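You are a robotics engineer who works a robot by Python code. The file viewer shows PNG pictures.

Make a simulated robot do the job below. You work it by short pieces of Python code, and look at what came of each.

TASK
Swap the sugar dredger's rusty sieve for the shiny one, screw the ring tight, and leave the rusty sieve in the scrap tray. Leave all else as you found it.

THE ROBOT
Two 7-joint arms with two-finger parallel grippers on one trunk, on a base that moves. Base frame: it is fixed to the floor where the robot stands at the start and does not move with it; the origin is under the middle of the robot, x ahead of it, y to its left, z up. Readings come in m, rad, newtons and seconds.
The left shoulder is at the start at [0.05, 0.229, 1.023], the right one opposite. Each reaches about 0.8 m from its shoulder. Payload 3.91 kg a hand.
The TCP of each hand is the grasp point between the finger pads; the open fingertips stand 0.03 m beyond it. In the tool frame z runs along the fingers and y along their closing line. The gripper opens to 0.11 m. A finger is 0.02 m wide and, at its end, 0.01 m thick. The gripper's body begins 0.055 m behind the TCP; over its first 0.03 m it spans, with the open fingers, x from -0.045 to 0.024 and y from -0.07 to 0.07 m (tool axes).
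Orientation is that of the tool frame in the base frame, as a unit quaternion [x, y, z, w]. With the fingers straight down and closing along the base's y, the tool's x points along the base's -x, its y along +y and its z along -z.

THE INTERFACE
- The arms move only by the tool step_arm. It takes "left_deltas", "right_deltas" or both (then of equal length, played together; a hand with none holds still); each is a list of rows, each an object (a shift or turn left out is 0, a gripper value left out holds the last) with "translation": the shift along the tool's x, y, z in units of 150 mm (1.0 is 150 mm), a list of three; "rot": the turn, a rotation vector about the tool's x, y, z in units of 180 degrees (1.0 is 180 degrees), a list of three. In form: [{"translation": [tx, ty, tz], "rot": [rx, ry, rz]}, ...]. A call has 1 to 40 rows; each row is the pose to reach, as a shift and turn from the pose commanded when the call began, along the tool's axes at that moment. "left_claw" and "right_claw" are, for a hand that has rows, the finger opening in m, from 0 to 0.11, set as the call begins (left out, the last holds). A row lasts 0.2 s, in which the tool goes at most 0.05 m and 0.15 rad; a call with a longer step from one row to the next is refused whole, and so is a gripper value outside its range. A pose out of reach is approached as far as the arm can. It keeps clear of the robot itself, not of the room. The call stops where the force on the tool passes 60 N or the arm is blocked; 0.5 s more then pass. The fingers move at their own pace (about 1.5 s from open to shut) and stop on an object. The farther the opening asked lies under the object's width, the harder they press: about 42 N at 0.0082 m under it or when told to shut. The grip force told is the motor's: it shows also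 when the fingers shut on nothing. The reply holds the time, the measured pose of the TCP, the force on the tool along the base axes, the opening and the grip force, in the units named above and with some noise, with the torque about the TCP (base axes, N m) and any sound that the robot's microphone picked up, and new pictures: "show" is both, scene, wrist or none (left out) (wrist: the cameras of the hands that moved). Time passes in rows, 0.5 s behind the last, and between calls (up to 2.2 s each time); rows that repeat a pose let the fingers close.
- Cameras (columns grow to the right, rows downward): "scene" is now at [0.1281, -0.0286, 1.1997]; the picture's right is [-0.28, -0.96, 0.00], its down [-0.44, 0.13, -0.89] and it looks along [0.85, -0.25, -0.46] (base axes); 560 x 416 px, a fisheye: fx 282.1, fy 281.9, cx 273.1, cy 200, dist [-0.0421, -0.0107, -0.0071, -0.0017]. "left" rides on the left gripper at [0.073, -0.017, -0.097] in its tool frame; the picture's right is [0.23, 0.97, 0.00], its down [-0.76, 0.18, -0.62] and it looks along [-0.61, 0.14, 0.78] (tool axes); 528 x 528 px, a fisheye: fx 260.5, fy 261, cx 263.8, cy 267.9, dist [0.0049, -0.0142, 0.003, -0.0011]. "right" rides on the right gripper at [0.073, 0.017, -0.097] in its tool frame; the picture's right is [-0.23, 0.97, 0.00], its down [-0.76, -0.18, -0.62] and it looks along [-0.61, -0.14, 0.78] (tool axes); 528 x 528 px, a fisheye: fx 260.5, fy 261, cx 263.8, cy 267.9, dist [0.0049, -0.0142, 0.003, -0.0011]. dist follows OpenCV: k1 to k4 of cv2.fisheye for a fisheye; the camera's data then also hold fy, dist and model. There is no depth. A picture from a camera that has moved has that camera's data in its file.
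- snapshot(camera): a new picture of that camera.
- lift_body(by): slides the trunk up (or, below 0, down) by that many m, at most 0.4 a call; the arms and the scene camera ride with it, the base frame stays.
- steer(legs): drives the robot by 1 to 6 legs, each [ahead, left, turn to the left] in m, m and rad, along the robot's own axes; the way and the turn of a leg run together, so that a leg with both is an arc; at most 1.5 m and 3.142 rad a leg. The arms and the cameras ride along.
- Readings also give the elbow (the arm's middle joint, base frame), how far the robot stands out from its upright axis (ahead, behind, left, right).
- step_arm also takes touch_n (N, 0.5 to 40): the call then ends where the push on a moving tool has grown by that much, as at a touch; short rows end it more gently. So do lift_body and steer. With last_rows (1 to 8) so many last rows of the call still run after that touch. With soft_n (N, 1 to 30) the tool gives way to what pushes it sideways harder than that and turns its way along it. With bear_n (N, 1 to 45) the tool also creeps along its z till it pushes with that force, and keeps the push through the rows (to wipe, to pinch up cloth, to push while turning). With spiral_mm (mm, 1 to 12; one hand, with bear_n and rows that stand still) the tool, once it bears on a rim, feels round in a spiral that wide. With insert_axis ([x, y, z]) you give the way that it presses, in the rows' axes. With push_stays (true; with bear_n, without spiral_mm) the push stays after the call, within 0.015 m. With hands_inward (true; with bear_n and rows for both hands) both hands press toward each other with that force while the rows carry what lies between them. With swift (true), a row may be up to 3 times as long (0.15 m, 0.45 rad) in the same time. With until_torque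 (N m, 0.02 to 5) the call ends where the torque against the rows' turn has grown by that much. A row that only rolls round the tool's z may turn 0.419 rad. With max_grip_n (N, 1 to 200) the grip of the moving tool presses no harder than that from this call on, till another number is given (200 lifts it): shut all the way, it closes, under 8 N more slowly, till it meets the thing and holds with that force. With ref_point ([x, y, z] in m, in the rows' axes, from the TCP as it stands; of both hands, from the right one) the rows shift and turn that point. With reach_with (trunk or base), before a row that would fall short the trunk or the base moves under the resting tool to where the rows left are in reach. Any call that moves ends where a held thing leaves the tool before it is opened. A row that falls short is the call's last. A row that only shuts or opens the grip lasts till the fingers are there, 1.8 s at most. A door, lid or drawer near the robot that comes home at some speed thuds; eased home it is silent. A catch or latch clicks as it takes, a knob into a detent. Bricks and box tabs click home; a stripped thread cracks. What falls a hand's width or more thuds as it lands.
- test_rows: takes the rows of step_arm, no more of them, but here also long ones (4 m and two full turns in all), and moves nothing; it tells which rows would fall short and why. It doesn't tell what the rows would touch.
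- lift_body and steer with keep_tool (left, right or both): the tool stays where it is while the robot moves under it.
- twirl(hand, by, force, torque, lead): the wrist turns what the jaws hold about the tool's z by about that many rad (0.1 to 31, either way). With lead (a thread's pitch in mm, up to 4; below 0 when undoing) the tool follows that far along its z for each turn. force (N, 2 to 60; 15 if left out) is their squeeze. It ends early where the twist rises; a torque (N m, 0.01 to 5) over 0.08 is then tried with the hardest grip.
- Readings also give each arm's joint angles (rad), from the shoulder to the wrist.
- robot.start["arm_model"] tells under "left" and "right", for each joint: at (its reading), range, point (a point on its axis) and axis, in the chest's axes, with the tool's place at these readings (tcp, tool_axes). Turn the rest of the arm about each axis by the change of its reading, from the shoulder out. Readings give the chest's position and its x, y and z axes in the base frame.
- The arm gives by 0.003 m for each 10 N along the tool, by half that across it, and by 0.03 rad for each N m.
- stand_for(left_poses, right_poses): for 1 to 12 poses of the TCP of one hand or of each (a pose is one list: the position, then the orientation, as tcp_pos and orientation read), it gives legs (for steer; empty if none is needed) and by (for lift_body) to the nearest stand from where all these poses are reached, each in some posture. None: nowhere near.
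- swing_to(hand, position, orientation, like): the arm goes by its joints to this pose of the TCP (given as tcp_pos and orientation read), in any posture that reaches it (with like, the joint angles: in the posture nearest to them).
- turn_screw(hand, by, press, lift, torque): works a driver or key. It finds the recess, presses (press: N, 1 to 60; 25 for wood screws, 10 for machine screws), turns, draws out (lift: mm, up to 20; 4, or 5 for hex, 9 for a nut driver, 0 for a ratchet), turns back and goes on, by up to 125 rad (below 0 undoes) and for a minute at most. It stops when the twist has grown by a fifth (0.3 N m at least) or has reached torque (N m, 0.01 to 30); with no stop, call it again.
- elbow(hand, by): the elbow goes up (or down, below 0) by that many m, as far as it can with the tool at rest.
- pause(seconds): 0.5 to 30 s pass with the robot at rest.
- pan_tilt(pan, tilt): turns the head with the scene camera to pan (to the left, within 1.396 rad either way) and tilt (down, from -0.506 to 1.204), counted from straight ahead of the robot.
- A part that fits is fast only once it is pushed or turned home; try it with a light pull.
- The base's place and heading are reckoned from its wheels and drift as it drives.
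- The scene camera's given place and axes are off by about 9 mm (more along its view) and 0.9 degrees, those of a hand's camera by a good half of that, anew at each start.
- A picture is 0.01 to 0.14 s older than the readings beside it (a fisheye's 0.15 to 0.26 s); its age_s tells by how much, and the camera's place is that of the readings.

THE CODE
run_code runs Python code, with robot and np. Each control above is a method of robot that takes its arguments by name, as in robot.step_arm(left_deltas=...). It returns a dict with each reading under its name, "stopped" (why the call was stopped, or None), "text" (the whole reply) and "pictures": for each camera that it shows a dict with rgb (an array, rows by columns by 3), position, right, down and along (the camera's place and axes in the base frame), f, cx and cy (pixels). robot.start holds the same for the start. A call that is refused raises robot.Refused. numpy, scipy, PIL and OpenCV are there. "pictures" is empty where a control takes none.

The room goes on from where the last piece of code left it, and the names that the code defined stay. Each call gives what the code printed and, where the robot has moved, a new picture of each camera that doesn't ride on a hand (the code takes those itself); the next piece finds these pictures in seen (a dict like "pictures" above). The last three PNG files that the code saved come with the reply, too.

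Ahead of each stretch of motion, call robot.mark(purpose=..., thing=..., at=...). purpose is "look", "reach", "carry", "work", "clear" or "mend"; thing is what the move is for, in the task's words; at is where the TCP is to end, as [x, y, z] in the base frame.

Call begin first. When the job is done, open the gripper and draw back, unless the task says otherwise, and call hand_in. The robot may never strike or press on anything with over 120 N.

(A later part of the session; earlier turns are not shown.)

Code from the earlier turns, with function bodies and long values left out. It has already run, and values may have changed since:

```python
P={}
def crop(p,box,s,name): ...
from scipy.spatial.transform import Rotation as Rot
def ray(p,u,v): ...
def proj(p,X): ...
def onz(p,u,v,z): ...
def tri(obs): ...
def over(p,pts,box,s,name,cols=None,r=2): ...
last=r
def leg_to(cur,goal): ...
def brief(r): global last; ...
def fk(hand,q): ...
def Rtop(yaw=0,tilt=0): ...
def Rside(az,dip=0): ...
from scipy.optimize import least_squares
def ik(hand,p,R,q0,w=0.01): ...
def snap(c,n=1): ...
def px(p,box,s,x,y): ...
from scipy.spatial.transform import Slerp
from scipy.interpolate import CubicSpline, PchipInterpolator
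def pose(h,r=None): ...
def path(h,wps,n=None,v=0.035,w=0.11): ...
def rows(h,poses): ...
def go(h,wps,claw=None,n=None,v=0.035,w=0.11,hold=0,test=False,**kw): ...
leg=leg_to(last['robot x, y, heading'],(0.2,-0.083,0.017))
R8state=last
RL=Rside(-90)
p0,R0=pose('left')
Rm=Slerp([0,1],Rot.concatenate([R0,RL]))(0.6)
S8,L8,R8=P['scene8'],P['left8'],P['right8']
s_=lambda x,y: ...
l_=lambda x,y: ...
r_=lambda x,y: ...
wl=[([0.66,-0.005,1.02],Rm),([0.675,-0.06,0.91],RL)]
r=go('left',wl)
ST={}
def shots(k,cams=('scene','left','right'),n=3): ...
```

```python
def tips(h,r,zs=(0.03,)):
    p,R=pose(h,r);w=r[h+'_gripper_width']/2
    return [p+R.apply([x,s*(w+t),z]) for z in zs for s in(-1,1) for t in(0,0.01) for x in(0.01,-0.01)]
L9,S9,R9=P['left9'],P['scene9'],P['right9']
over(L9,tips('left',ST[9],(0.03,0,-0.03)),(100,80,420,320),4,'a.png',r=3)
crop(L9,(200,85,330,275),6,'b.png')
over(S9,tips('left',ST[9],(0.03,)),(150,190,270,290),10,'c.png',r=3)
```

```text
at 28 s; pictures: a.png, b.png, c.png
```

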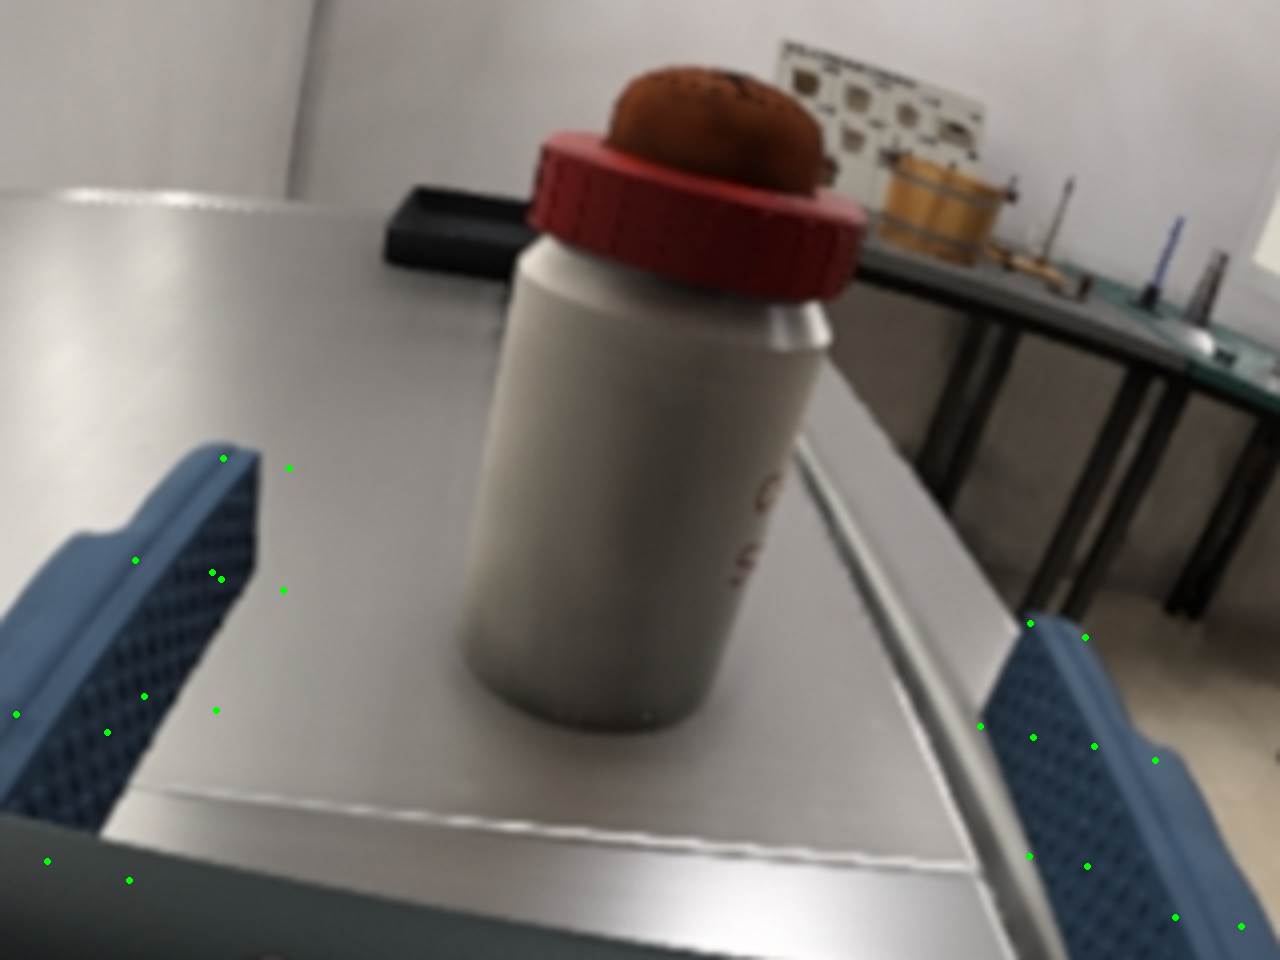

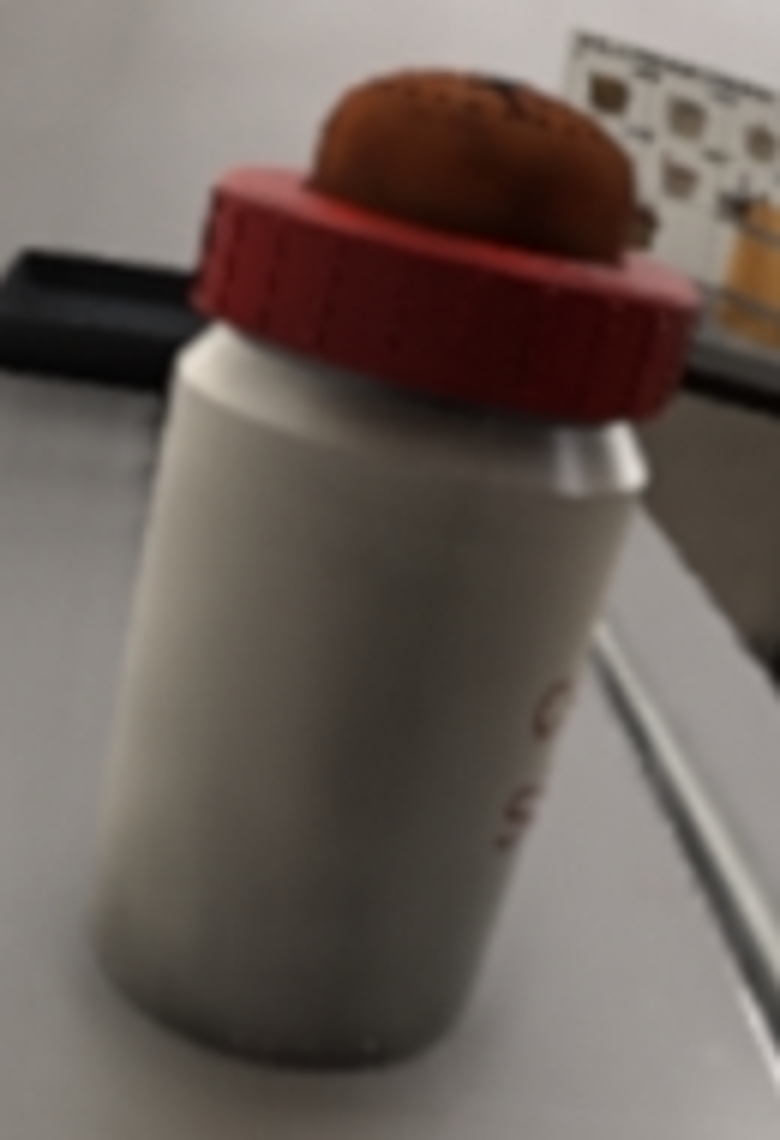

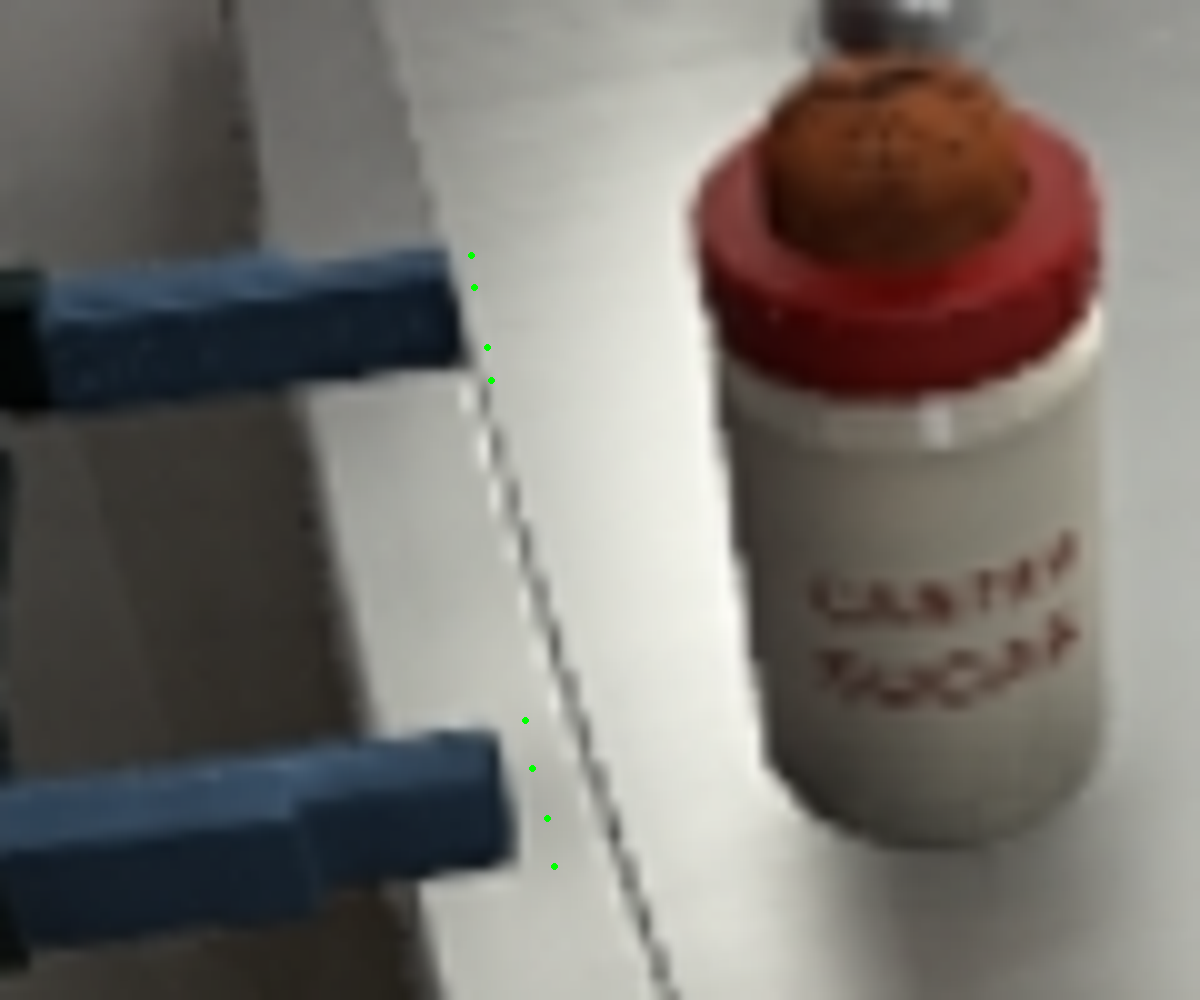

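```python
CAL={c:np.zeros(6) for c in('scene','left','right')}
def camname(k): return 'scene' if k.startswith('s') else 'left' if k.startswith('l') else 'right'
def cal(k,C=None):
    p=dict(P[k]); d=(C or CAL)[camname(k)]
    B=np.stack([p['right'],p['down'],p['along']],1)
    p['position']=p['position']+B@d[:3]; B=B@Rot.from_rotvec(d[3:]).as_matrix()
    p['right'],p['down'],p['along']=B.T; return p
def U(box,s,pts): return np.array([[box[0]+x/s-0.5,box[1]+y/s-0.5] for x,y in pts])
# fingertip observations: (pic, state, hand, (xsign, ysign, thickness), uv, sigma)
FT=[]
def ft(k,st,h,spec,box,s,pts,sig):
    for sp,uv in zip(spec,U(box,s,pts)): FT.append((k,st,h,sp,uv,sig))
four=[(1,-1,0),(-1,-1,0),(1,1,0),(-1,1,0)];ctr=[(0,-1,.005),(0,1,.005)]
ft('left9',9,'left',four,(100,80),4,[(261,452),(256,572),(1028,615),(979,716)],0.6)
ft('right9',9,'right',four,(0,0),2,[(324,482),(349,530),(719,403),(720,461)],0.7)
ft('scene9',9,'left',ctr,(150,190),10,[(456,308),(503,795)],0.6)
ft('right9',9,'left',ctr,(300,90),4,[(553,498),(576,220)],0.8)
ft('left9',9,'right',ctr,(0,0),2,[(691,60),(747,31)],1.5)
ft('scene8',8,'right',ctr,(120,100),4,[(1284,35),(1021,16)],1.0)
ft('scene8',8,'left',ctr[:1],(120,100),4,[(81,159)],1.0)
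PT={'corner':[('scene8',U((120,100),4,[(312,851)])[0]),('left8',U((0,0),2,[(421,236)])[0]),('right9',U((300,90),4,[(528,123)])[0])],
    'seam':[('scene8',U((120,100),4,[(412,832)])[0]),('left8',U((0,0),2,[(373,235)])[0]),('right9',U((300,90),4,[(464,127)])[0]),('left9',U((100,80),4,[(976,869)])[0])],
    'crack':[('left8',U((90,140),12,[(256,711)])[0]),('right8',U((360,145),12,[(826,728)])[0]),('scene8',U((200,175),10,[(397,231)])[0])]}
# silhouettes: (pic, object, kind, rname, zname, uv, sigma)
SIL=[]
def sil(k,ob,kind,rn,zn,box,s,pts,sig=0.6): SIL.append((k,ob,kind,rn,zn,U(box,s,pts),sig))
b=(200,85)
sil('left9','d','side','rb',None,b,6,[(170,400),(143,560),(632,520),(590,640),(545,770),(480,950)])
sil('left9','d','side','rr',None,b,6,[(205,240),(692,345)])
sil('left9','d','circ','rb','z0',b,6,[(150,1012),(230,1055),(320,1070),(410,1058)])
sil('left9','d','circ','rr','zb',b,6,[(240,330),(330,367),(430,397),(530,418),(600,423)])
sil('left9','d','circ','rr','zt',b,6,[(260,168),(260,208),(350,238),(450,263),(560,288),(650,302),(660,266)])
sil('left9','d','circ','rb','zs',b,6,[(220,405),(300,440),(570,495)])
b=(150,190)
sil('scene9','d','side','rb',None,b,10,[(724,450),(738,570),(755,700),(1103,450),(1104,650)])
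sil('scene9','d','side','rr',None,b,10,[(697,250),(1101,230)])
sil('scene9','d','circ','rb','z0',b,10,[(810,807),(880,840),(950,846),(1030,825)])
sil('scene9','d','circ','rr','zb',b,10,[(770,372),(870,396),(970,386),(1050,345)])
sil('scene9','d','circ','rr','zt',b,10,[(730,155),(1070,145),(880,320)])
b=(90,140)
sil('left8','d','circ','rr','zt',b,12,[(115,580),(170,750),(300,868),(450,885)])
sil('left8','d','circ','rr','zb',b,12,[(410,322),(560,400),(640,560)])
sil('left8','d','circ','rb','z0',b,12,[(750,110),(870,190),(922,320)])
sil('left8','d','side','rb',None,b,12,[(830,520)])
b=(360,145)
sil('right8','d','circ','rr','zt',b,12,[(950,600),(890,460),(720,880),(620,860)])
sil('right8','d','circ','rr','zb',b,12,[(700,368),(550,450),(472,620)])
sil('right8','d','circ','rb','z0',b,12,[(390,132),(250,200),(188,340)])
sil('right8','d','side','rb',None,b,12,[(330,590),(600,245)])
PRI=dict(zt_=(0.03,0.001),hx=(0.01,0.0005),d_x=(0.675,.05),d_y=(-.158,.05),rb=(.03,.01),rr=(.031,.01),z0=(.85,.02),zs=(.935,.03),zb=(.944,.03),zt=(.96,.03))
ang=np.linspace(0,2*np.pi,121)
def circ(x,y,z,r): return np.stack([x+r*np.cos(ang),y+r*np.sin(ang),np.full_like(ang,z)],1)
def dcurve(c,uv):
    a=c[:-1];d=c[1:]-a
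    w=uv[:,None]-a[None];t=np.clip((w*d).sum(2)/((d*d).sum(1)+1e-12),0,1)
    e=w-t[...,None]*d;n=np.linalg.norm(e,axis=2);i=n.argmin(1);j=np.arange(len(uv))
    return n[j,i]*np.sign(d[i,0]*e[j,i,1]-d[i,1]*e[j,i,0])
def silres(p,kind,x,y,r,z,uv):
    if kind=='circ': return dcurve(proj(p,circ(x,y,z,r)),uv)
    out=[]
    for u,v in uv:
        o,d=ray(p,u,v);n=np.hypot(*d[:2]);c=np.array([x,y])-o[:2]
        out.append((abs(d[0]*c[1]-d[1]*c[0])/n-r)*p['f']/(np.linalg.norm(c)/n))
    return np.array(out)
def BA(verbose=True):
    global G,CAL
    names=list(PRI);pn=list(PT)
    x0=np.r_[np.concatenate([CAL[c] for c in CAL]),[PRI[n][0] for n in names],np.concatenate([tri([(P[k],*uv) for k,uv in PT[n]])[0] for n in pn])]
    def un(x): return {c:x[6*i:6*i+6] for i,c in enumerate(CAL)},dict(zip(names,x[18:18+len(names)])),dict(zip(pn,x[18+len(names):].reshape(-1,3)))
    def f(x,lab=False):
        C,g,X=un(x);cache={};res=[]
        def cp(k):
            if k not in cache: cache[k]=cal(k,C)
            return cache[k]
        for c in C: res.append((c,C[c]/(np.array([.005,.005,.008,.009,.009,.009])*(1 if c=='scene' else .6))))
        res.append(('pri',np.array([(g[n]-PRI[n][0])/PRI[n][1] for n in names])))
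        for k,st,h,(sx,sy,t),uv,sg in FT:
            p,R=pose(h,ST[st]);w=ST[st][h+'_gripper_width']/2
            res.append((k+h,(proj(cp(k),p+R.apply([sx*g['hx'],sy*(w+t),g['zt_']]))[0]-uv)/sg))
        for n in pn:
            for k,uv in PT[n]: res.append((n+k,(proj(cp(k),X[n])[0]-uv)/0.8))
        res.append(('seamz',np.array([(X['seam'][2]-g['z0'])/0.001])))
        for k,ob,kind,rn,zn,uv,sg in SIL:
            res.append((k+ob+rn+str(zn),silres(cp(k),kind,g[ob+'_x'],g[ob+'_y'],g[rn],g.get(zn),uv)/sg))
        return res if lab else np.concatenate([r for _,r in res])
    s=least_squares(f,x0,x_scale=1e-3,loss='soft_l1',diff_step=None)
    CAL,G,X=un(s.x);sd=np.sqrt(np.diag(np.linalg.inv(s.jac.T@s.jac)))
    print(CAL);print({n:(round(G[n],4),round(e,4)) for n,e in zip(names,sd[18:])});print(X)
    if verbose:
        for n,r in f(s.x,True):
            if np.abs(r).max()>1.8: print(n,r.round(1))
np.set_printoptions(legacy='1.25')
BA()
```

```text
{'scene': array([-0.0012, -0.0001,  0.0111, -0.0018,  0.0009, -0.0142]), 'left': array([ 0.0032,  0.0021,  0.0041,  0.0014, -0.0063, -0.0054]), 'right': array([ 0.0023, -0.0012,  0.0069, -0.0026,  0.0057, -0.0051])}
{'zt_': (0.029, 0.0007), 'hx': (0.0093, 0.0002), 'd_x': (0.6776, 0.0003), 'd_y': (-0.1579, 0.0006), 'rb': (0.0295, 0.0002), 'rr': (0.0295, 0.0002), 'z0': (0.853, 0.0006), 'zs': (0.9353, 0.0004), 'zb': (0.9442, 0.0004), 'zt': (0.9588, 0.0003)}
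{'corner': array([ 0.5877, -0.0727,  0.8495]), 'seam': array([ 0.5923, -0.1094,  0.8516]), 'crack': array([ 0.6778, -0.1583,  0.9779])}
scene8left [-0.6 -3.7]
seamscene8 [-0.7 -3.1]
seamright9 [-1.1  1.9]
seamleft9 [2.2 0.2]
left9drbNone [ 0.3 -0.2  1.2  0.1 -0.8 -2.7]
left9drrNone [-0.5  2.4]
left9drrzt [ 2.7 -0.2  0.7  0.5  0.5 -0.2  2.3]
at 28 s; pictures: none, as the robot has not moved
```

```python
robot.mark(purpose="reach",thing="sugar dredger",at=[0.6776,-0.148,0.906])
r=go('left',[([0.6776,-0.148,0.906],RL)],claw=0.08,v=0.025)
r=robot.step_arm(left_deltas=[{}],left_claw=0.0);brief(r)
shots(10)
crop(P['left10'],(0,0,528,528),2,'a.png');crop(P['scene10'],(120,160,300,310),6,'b.png')
ch=np.array(last['chest position']);CA=np.array(last['chest axes']).T
def ikw(h,p,R,q0):
    ch=np.array(last['chest position']);CA=Rot.from_matrix(np.array(last['chest axes']).T)
    return ik(h,CA.inv().apply(np.array(p)-ch),CA.inv()*R,np.array(q0))
for yaw in(0,-45,-90): print(yaw,ikw('right',[0.6776,-0.158,1.07],Rtop(yaw),[2.1,0.4,-1.8,1.5,-1.1,1.6,-1.5]))
```

```text
t 30.2 stopped None base [0.2009, -0.0819, 0.015] chest z 1.0229
  left [0.6772, -0.1471, 0.9044] [-0.5, 0.501, -0.499, -0.499] F [-0.1, -0.3, -0.1] T [-0.01, -0.04, 0.0] w 0.0802 g 0.1
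  right [0.5925, -0.3612, 1.1602] [-0.009, 1.0, 0.0, 0.0] F [1.0, 0.3, 0.0] T [0.04, 0.0, 0.02] w 0.1101 g 0.0
   left joints allow a turn about the tool's z of : [1.92, -5.585]
t 31.2 stopped None base [0.2009, -0.0819, 0.015] chest z 1.0229
  left [0.6767, -0.1472, 0.9043] [0.499, -0.499, 0.5, 0.501] F [-0.4, -0.1, 0.7] T [0.03, 0.01, 0.02] w 0.0595 g 42.0
  right [0.5925, -0.3612, 1.1602] [-0.009, 1.0, 0.0, 0.0] F [-0.6, 0.1, -0.4] T [-0.02, -0.02, -0.02] w 0.1101 g 0.1
   left_mean force : [0.0, 0.33, 0.35]
   right_mean force : [-0.24, -0.23, -0.03]
   left joints allow a turn about the tool's z of : [1.92, -5.585]
0 (array([ 2.141 ,  0.3522, -1.6725,  1.3056, -1.0753,  1.8019, -2.1402]), 3.5286605452045514e-06, 2.2176545765318466e-05)
-45 (array([ 2.2037,  0.3429, -1.774 ,  1.3053, -1.0032,  1.7488, -1.3868]), 1.3223561322445288e-06, 8.995889133449432e-06)
-90 (array([ 2.2816,  0.3226, -1.902 ,  1.305 , -0.9092,  1.6845, -0.6476]), 2.061507997575951e-06, 2.162385059187758e-05)
at 31 s; pictures: scene, a.png, b.png
```

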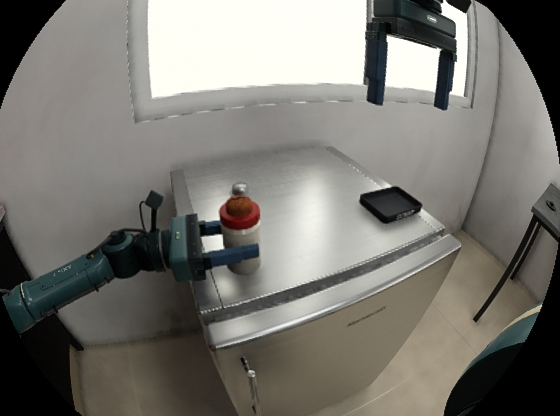

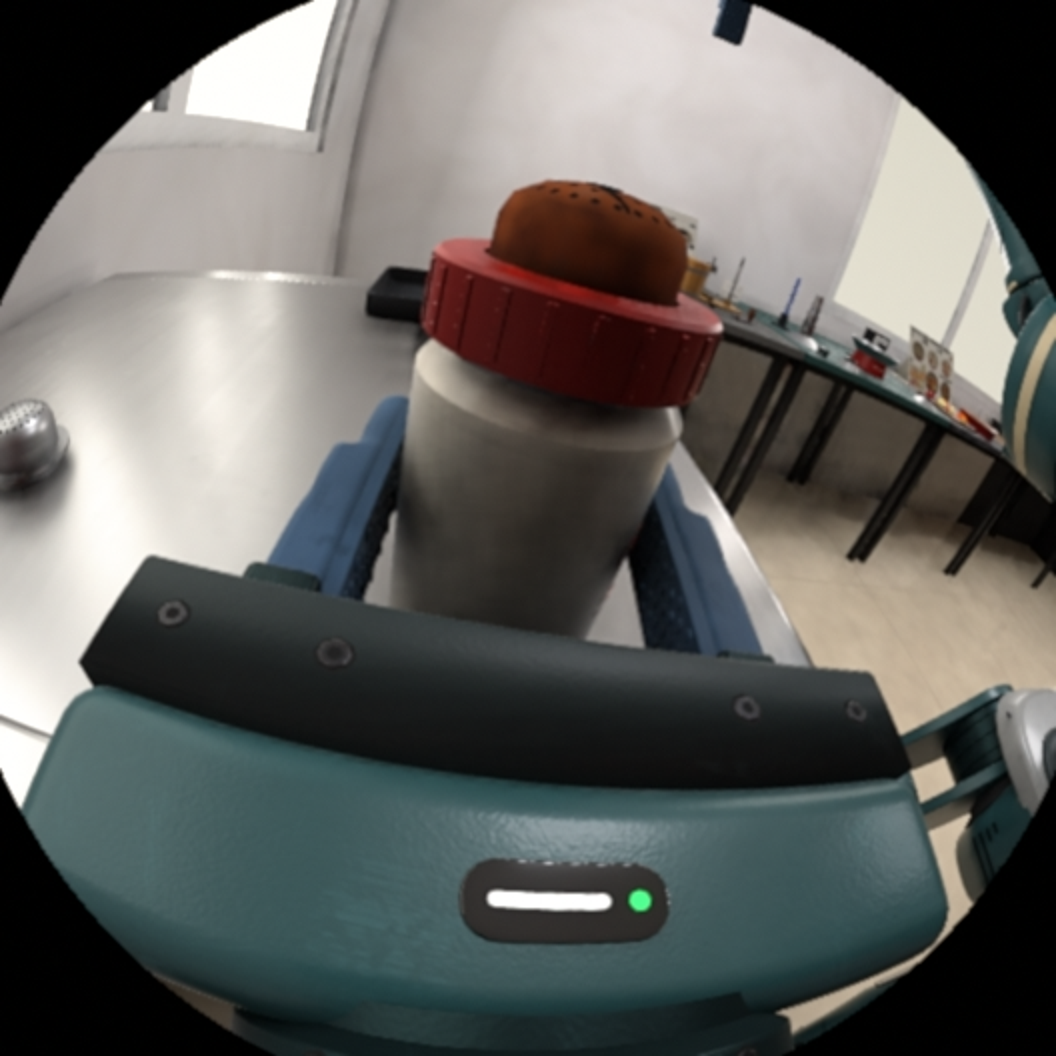

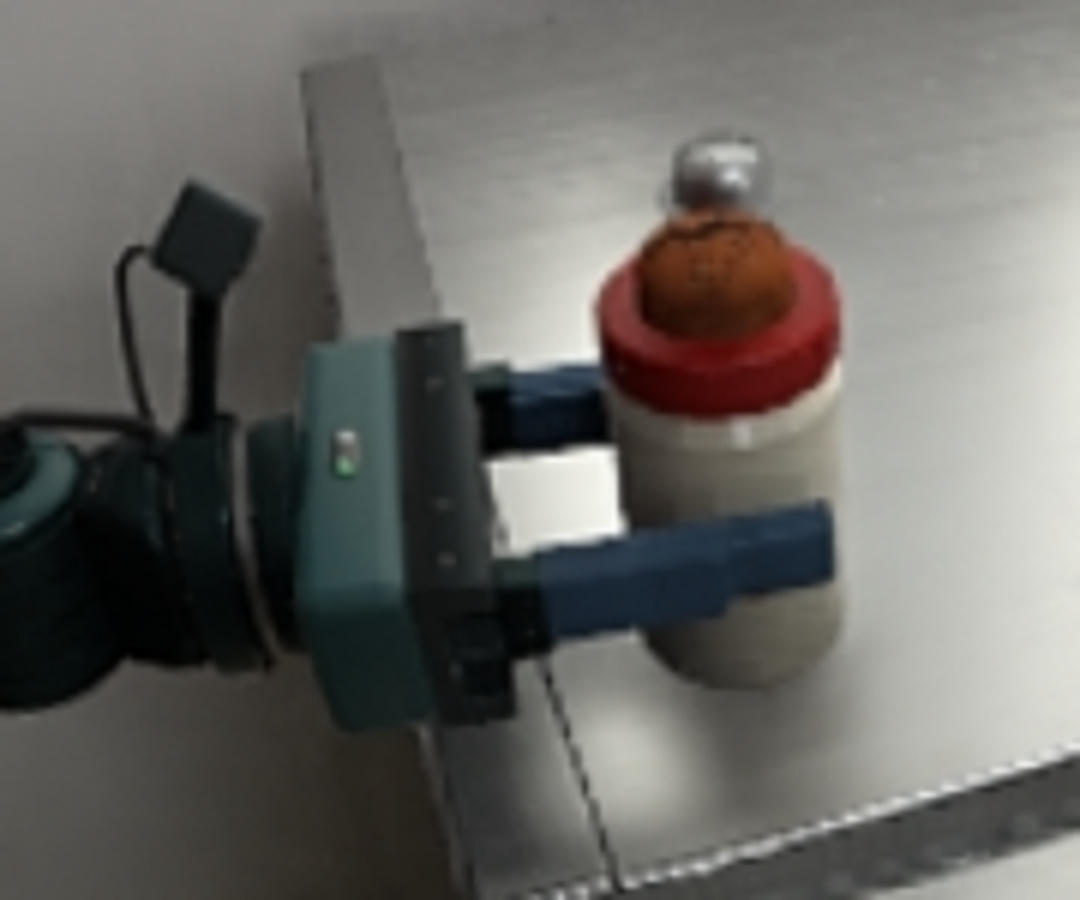

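```python
tgt=[0.6772,-0.158,1.11];RR=Rtop(-90)
q,e,er=ikw('right',tgt,RR,[2.1,0.4,-1.8,1.5,-1.1,1.6,-0.7]);print(q,e,er)
robot.mark(purpose="reach",thing="ring",at=[0.6772,-0.158,0.974])
r=robot.swing_to(hand='right',position=tgt,orientation=RR.as_quat().tolist(),like=q.tolist());brief(r)
print(r['right_joint angles'],r['right_elbow'])
shots(11)
crop(P['right11'],(0,0,528,528),2,'a.png');crop(P['left11'],(180,70,380,330),4,'b.png')
```

```text
[ 2.2477  0.2981 -1.7482  1.1843 -0.9785  1.84   -0.6442] 2.6220366019367114e-06 1.531980066784086e-05
Traceback (most recent call last):
  File "code24", line 5, in <module>
    r=robot.swing_to(hand='right',position=tgt,orientation=RR.as_quat().tolist(),like=q.tolist());brief(r)
Refused: it found no way there; nothing moved
at 31 s; pictures: scene
```

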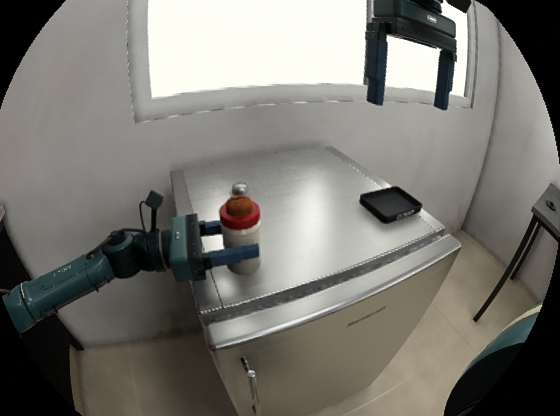

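```python
def fkw(h,q):
    ch=np.array(last['chest position']);CA=np.array(last['chest axes']).T
    p,R,pts=fk(h,q);return ch+CA@p,CA@R,[ch+CA@x for x in pts]
q0=np.array(last['right_joint angles'])
for s in np.linspace(0,1,9):
    p,R,pts=fkw('right',q0+(q-q0)*s);print(round(s,2),p,R[:,2],pts[3])
go('right',[(tgt,RR),([0.6772,-0.158,0.974],RR)],test=True)
print(robot.stand_for(right_poses=[[0.6772,-0.158,0.974]+RR.as_quat().tolist(),[0.89,-0.195,0.885]+Rtop(10,25).as_quat().tolist()]))
```

```text
0.0 [ 0.593  -0.3609  1.16  ] [ 0.0009  0.0006 -1.    ] [ 0.3394 -0.4936  1.2572]
0.12 [ 0.5599 -0.4859  1.1659] [ 0.142   0.2099 -0.9674] [ 0.2692 -0.5571  1.2088]
0.25 [ 0.5399 -0.5616  1.1169] [ 0.2318  0.4416 -0.8668] [ 0.2402 -0.6     1.1301]
0.38 [ 0.5609 -0.5709  1.0497] [ 0.2241  0.6502 -0.726 ] [ 0.262  -0.618   1.0503]
0.5 [ 0.6138 -0.5162  1.0067] [ 0.104   0.7817 -0.615 ] [ 0.326  -0.6098  0.999 ]
0.62 [ 0.6658 -0.4184  1.0058] [-0.0779  0.7891 -0.6094] [ 0.4078 -0.5768  0.9955]
0.75 [ 0.691  -0.3082  1.0345] [-0.2132  0.6484 -0.7308] [ 0.4773 -0.523   1.0414]
0.88 [ 0.689  -0.2153  1.071 ] [-0.1956  0.3701 -0.9082] [ 0.5093 -0.4543  1.1215]
1.0 [ 0.6772 -0.158   1.11  ] [ 0.  0. -1.] [ 0.4921 -0.3769  1.2094]
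23 right hand would fall short: row 7, 8, 9, 10, 11, 12, 13, 14, 15, 16, 17, 18, 19, 20, 21, 22, 23 (row 7: joint 2, 6 at its end (1 is at the shoulder); short by 0.008 m and 0.035 rad; another posture of the arm reaches the last pose; with reach_with the robot looks for a place from which the rows are in reach)
{'stopped': None, 'text': 'legs: [[0.0, 0.0, 0.262]]\nby: 0.0', 'legs': [[0.0, 0.0, 0.262]], 'by': 0.0, 'pictures': {}}
at 31 s; pictures: scene
```

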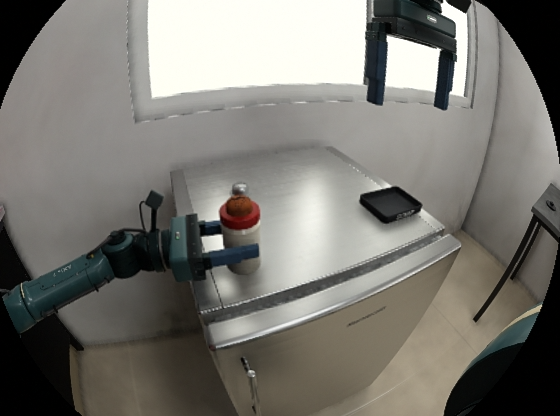

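```python
p00=fkw('right',q0)[0]
for t,R in [([0.64,-0.40,1.06],Rtop(-45)),([0.64,-0.36,1.04],Rtop(-45)),([0.65,-0.30,1.04],Rtop(-45)),([0.66,-0.27,1.03],Rtop(-60)),([0.62,-0.45,1.08],Rtop(-45))]:
  for seed in([2.1,0.6,-1.8,1.5,-1.1,1.6,-1.5],[2.5,0.6,-2.2,1.5,-1.1,1.6,-1.5]):
    q,e,er=ikw('right',t,R,seed);t=np.array(t)
    ps=np.array([fkw('right',q0+(q-q0)*s)[0] for s in np.linspace(0,1,21)])
    d=t-p00;u=np.clip((ps-p00)@d/(d@d),0,1);dev=np.linalg.norm(ps-p00-u[:,None]*d,axis=1)
    print(t,q,'dev',dev.max().round(3),'minz',ps[:,2].min().round(3))
for tl in (20,25,30,35):
    print(tl,robot.stand_for(right_poses=[[0.887,-0.195,0.887]+Rtop(10,tl).as_quat().tolist()])['text'],ikw('right',[0.887,-0.195,0.887],Rtop(10,tl),[1.8,0.3,-1.9,1,-1.4,1,-2.6]))
print(robot.stand_for(right_poses=[[0.6772,-0.158,0.974]+RR.as_quat().tolist()])['text'])
```

```text
[ 0.64 -0.4   1.06] [ 2.2797  0.9781 -1.8181  1.5806 -1.171   1.9115 -1.7164] dev 0.224 minz 0.998
[ 0.64 -0.4   1.06] [ 2.5452  0.9033 -2.2106  1.5805 -1.021   1.7528 -1.8008] dev 0.219 minz 0.99
[ 0.64 -0.36  1.04] [ 2.247   0.9298 -1.823   1.6578 -1.1461  1.8312 -1.6061] dev 0.235 minz 0.991
[ 0.64 -0.36  1.04] [ 2.5077  0.8522 -2.1985  1.6578 -0.9964  1.6674 -1.6968] dev 0.23 minz 0.986
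[ 0.65 -0.3   1.04] [ 2.2254  0.7791 -1.8146  1.6295 -1.0989  1.77   -1.4982] dev 0.235 minz 0.991
[ 0.65 -0.3   1.04] [ 2.4526  0.706  -2.147   1.6294 -0.9384  1.6098 -1.5974] dev 0.23 minz 0.99
[ 0.66 -0.27  1.03] [ 2.2201  0.6926 -1.8535  1.6003 -1.0772  1.706  -1.207 ] dev 0.234 minz 0.983
[ 0.66 -0.27  1.03] [ 2.4327  0.6125 -2.171   1.6002 -0.9011  1.545  -1.3129] dev 0.227 minz 0.985
[ 0.62 -0.45  1.08] [ 2.3577  1.0702 -1.8354  1.5479 -1.1978  2.0071 -1.8283] dev 0.19 minz 1.01
[ 0.62 -0.45  1.08] [ 2.6257  1.002  -2.2275  1.5478 -1.067   1.865  -1.8996] dev 0.184 minz 0.998
20 legs: [[0.0, 0.075, 0.0], [0.0, 0.0, 0.524]]
by: 0.0 (array([ 1.77  ,  0.197 , -1.9101,  0.7695, -1.354 ,  1.1845, -2.7408]), 4.058012247570368e-06, 2.4451870849113623e-05)
25 legs: [[0.0, 0.0, 0.262]]
by: 0.0 (array([ 1.7954,  0.2615, -1.9392,  0.917 , -1.4148,  1.0747, -2.641 ]), 1.0729849177619487e-06, 6.732935969235309e-06)
30 legs: [[0.0, 0.0, 0.262]]
by: 0.0 (array([ 1.8157,  0.3123, -1.9677,  1.0375, -1.495 ,  0.9734, -2.5388]), 9.421992804992477e-07, 8.015554235861012e-06)
35 legs: [[0.0, 0.0, 0.262]]
by: 0.0 (array([ 1.8295,  0.3546, -1.9917,  1.1395, -1.6001,  0.8835, -2.4268]), 2.630973794294851e-06, 2.218162184641568e-05)
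legs: []
by: 0.0
at 31 s; pictures: scene
```

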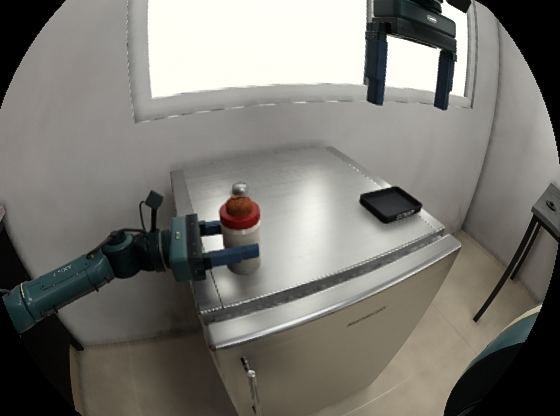

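```python
qE=ikw('right',[0.6772,-0.158,1.04],RR,[2.1,0.4,-1.8,1.5,-1.1,1.6,-0.7])[0]
def cons(q):
    ps=np.array([fkw('right',q0+(q-q0)*s)[0] for s in np.linspace(0,1,15)]);t=ps[-1]
    d=t-p00;u=np.clip((ps-p00)@d/(d@d),0,1);dev=np.linalg.norm(ps-p00-u[:,None]*d,axis=1).max()
    return t,dev,min(t[2],p00[2])-ps[:,2].min()
best=[]
for y in(-0.42,-0.45,-0.48):
  for z in(1.02,1.05,1.08):
    for tl in(0,15,30):
        R=Rot.from_euler('x',tl,degrees=True)*Rtop(-45)
        q,e,er=ikw('right',[0.63,y,z],R,[1.9,1.0,-1.4,1.5,-1.1,1.8,-1.5]);t,dev,sink=cons(q)
        if e<1e-3 and dev<0.185 and sink<0.04: best.append((y,z,tl,q,R));print(y,z,tl,q,round(dev,3),round(sink,3))
```

```text
-0.48 1.02 30 [ 1.831   1.284  -1.3769  1.4193 -1.0183  1.8795 -1.9883] 0.185 0.014
-0.48 1.05 15 [ 1.9936  1.1924 -1.4465  1.4419 -1.1936  2.0071 -1.9228] 0.183 0.036
-0.48 1.05 30 [ 1.8815  1.2386 -1.3468  1.3596 -1.0158  1.952  -1.9557] 0.181 0.025
at 31 s; pictures: none, as the robot has not moved
```

```python
y,z,tl,q,R=best[2]
robot.mark(purpose="reach",thing="ring",at=[0.6772,-0.158,0.974])
r=robot.swing_to(hand='right',position=[0.63,y,z],orientation=R.as_quat().tolist(),like=q.tolist());brief(r)
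print(r['right_joint angles'],r['right_elbow'])
wr=[([0.672,-0.21,1.06],Rtop(-82)),([0.6772,-0.158,1.03],RR)]
t=robot.test_rows(right_deltas=rows('right',path('right',wr)));print(t['text'])
if 'every row' in t['text']:
    r=go('right',wr,claw=0.08);print(r['right_joint angles'],r['right_elbow'])
shots(11)
crop(P['right11'],(0,0,528,528),2,'a.png');crop(P['left11'],(160,0,420,260),4,'b.png')
```

```text
t 36.0 stopped None base [0.2009, -0.0819, 0.015] chest z 1.023
  left [0.6768, -0.1473, 0.9043] [0.5, -0.498, 0.501, 0.502] F [-0.6, 0.1, -0.2] T [-0.04, -0.02, 0.01] w 0.0595 g 42.0
  right [0.6302, -0.4798, 1.0504] [0.371, 0.892, 0.239, -0.099] F [-0.2, -0.2, 0.2] T [-0.02, -0.02, -0.02] w 0.1101 g 0.0
[1.95, 1.241, -1.44, 1.36, -0.995, 1.93, -1.965] [0.3682, -0.5938, 1.0692]
every row is in reach
t 39.2 stopped None base [0.2009, -0.0819, 0.015] chest z 1.0233
  left [0.6767, -0.1473, 0.9043] [0.5, -0.498, 0.501, 0.502] F [0.0, -0.6, -0.1] T [-0.03, 0.01, -0.01] w 0.0595 g 41.9
  right [0.6749, -0.1569, 1.0294] [0.706, 0.709, -0.001, 0.001] F [0.6, -0.1, 0.5] T [0.02, 0.0, 0.04] w 0.08 g 0.1
   right joints allow a turn about the tool's z of : [3.84, -2.443]
[2.046, 0.389, -1.632, 1.414, -1.155, 1.758, -0.508] [0.5181, -0.4046, 1.1568]
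at 39 s; pictures: scene, a.png, b.png
```

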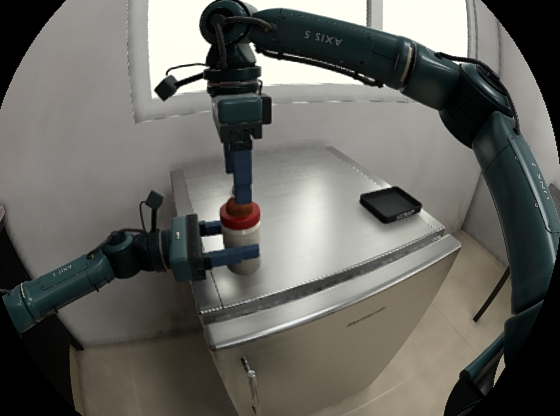

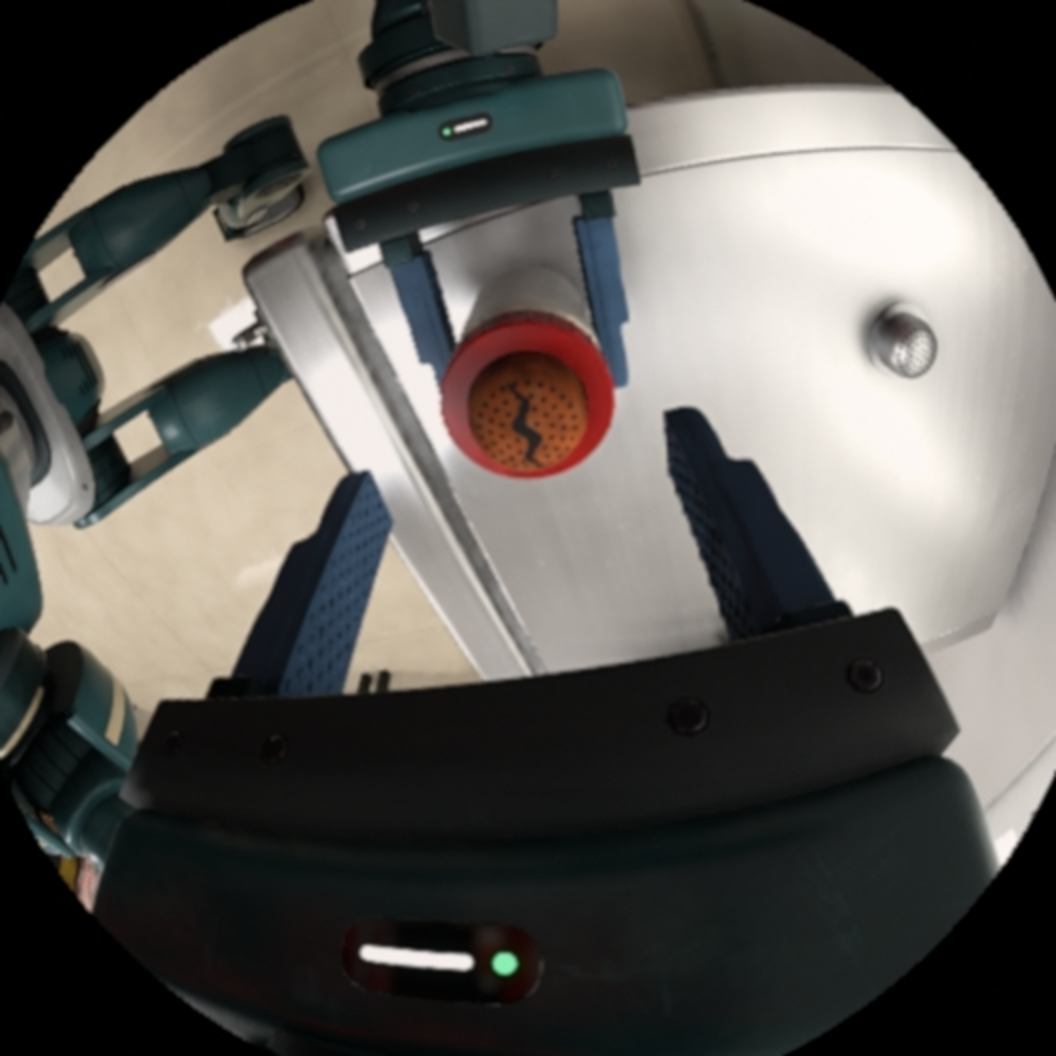

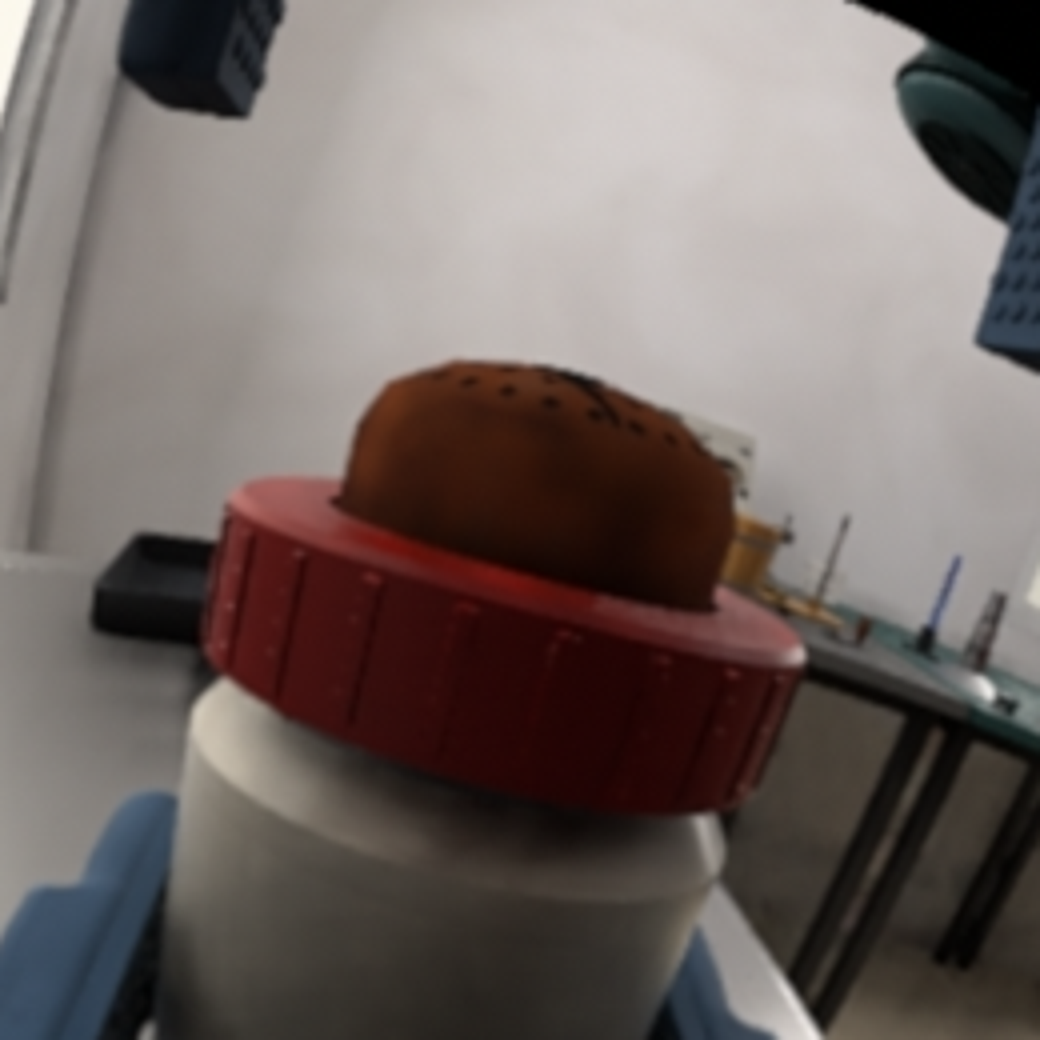

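```python
over(cal('right11'),tips('right',ST[11])+tips('left',ST[11]),(165,120,365,280),6,'a.png',r=2)
over(cal('scene11'),tips('right',ST[11])+tips('left',ST[11]),(195,170,295,280),10,'b.png',r=2)
over(cal('left11'),tips('right',ST[11]),(170,0,480,130),4,'c.png',r=2)
```

```text
at 39 s; pictures: a.png, b.png, c.png
```

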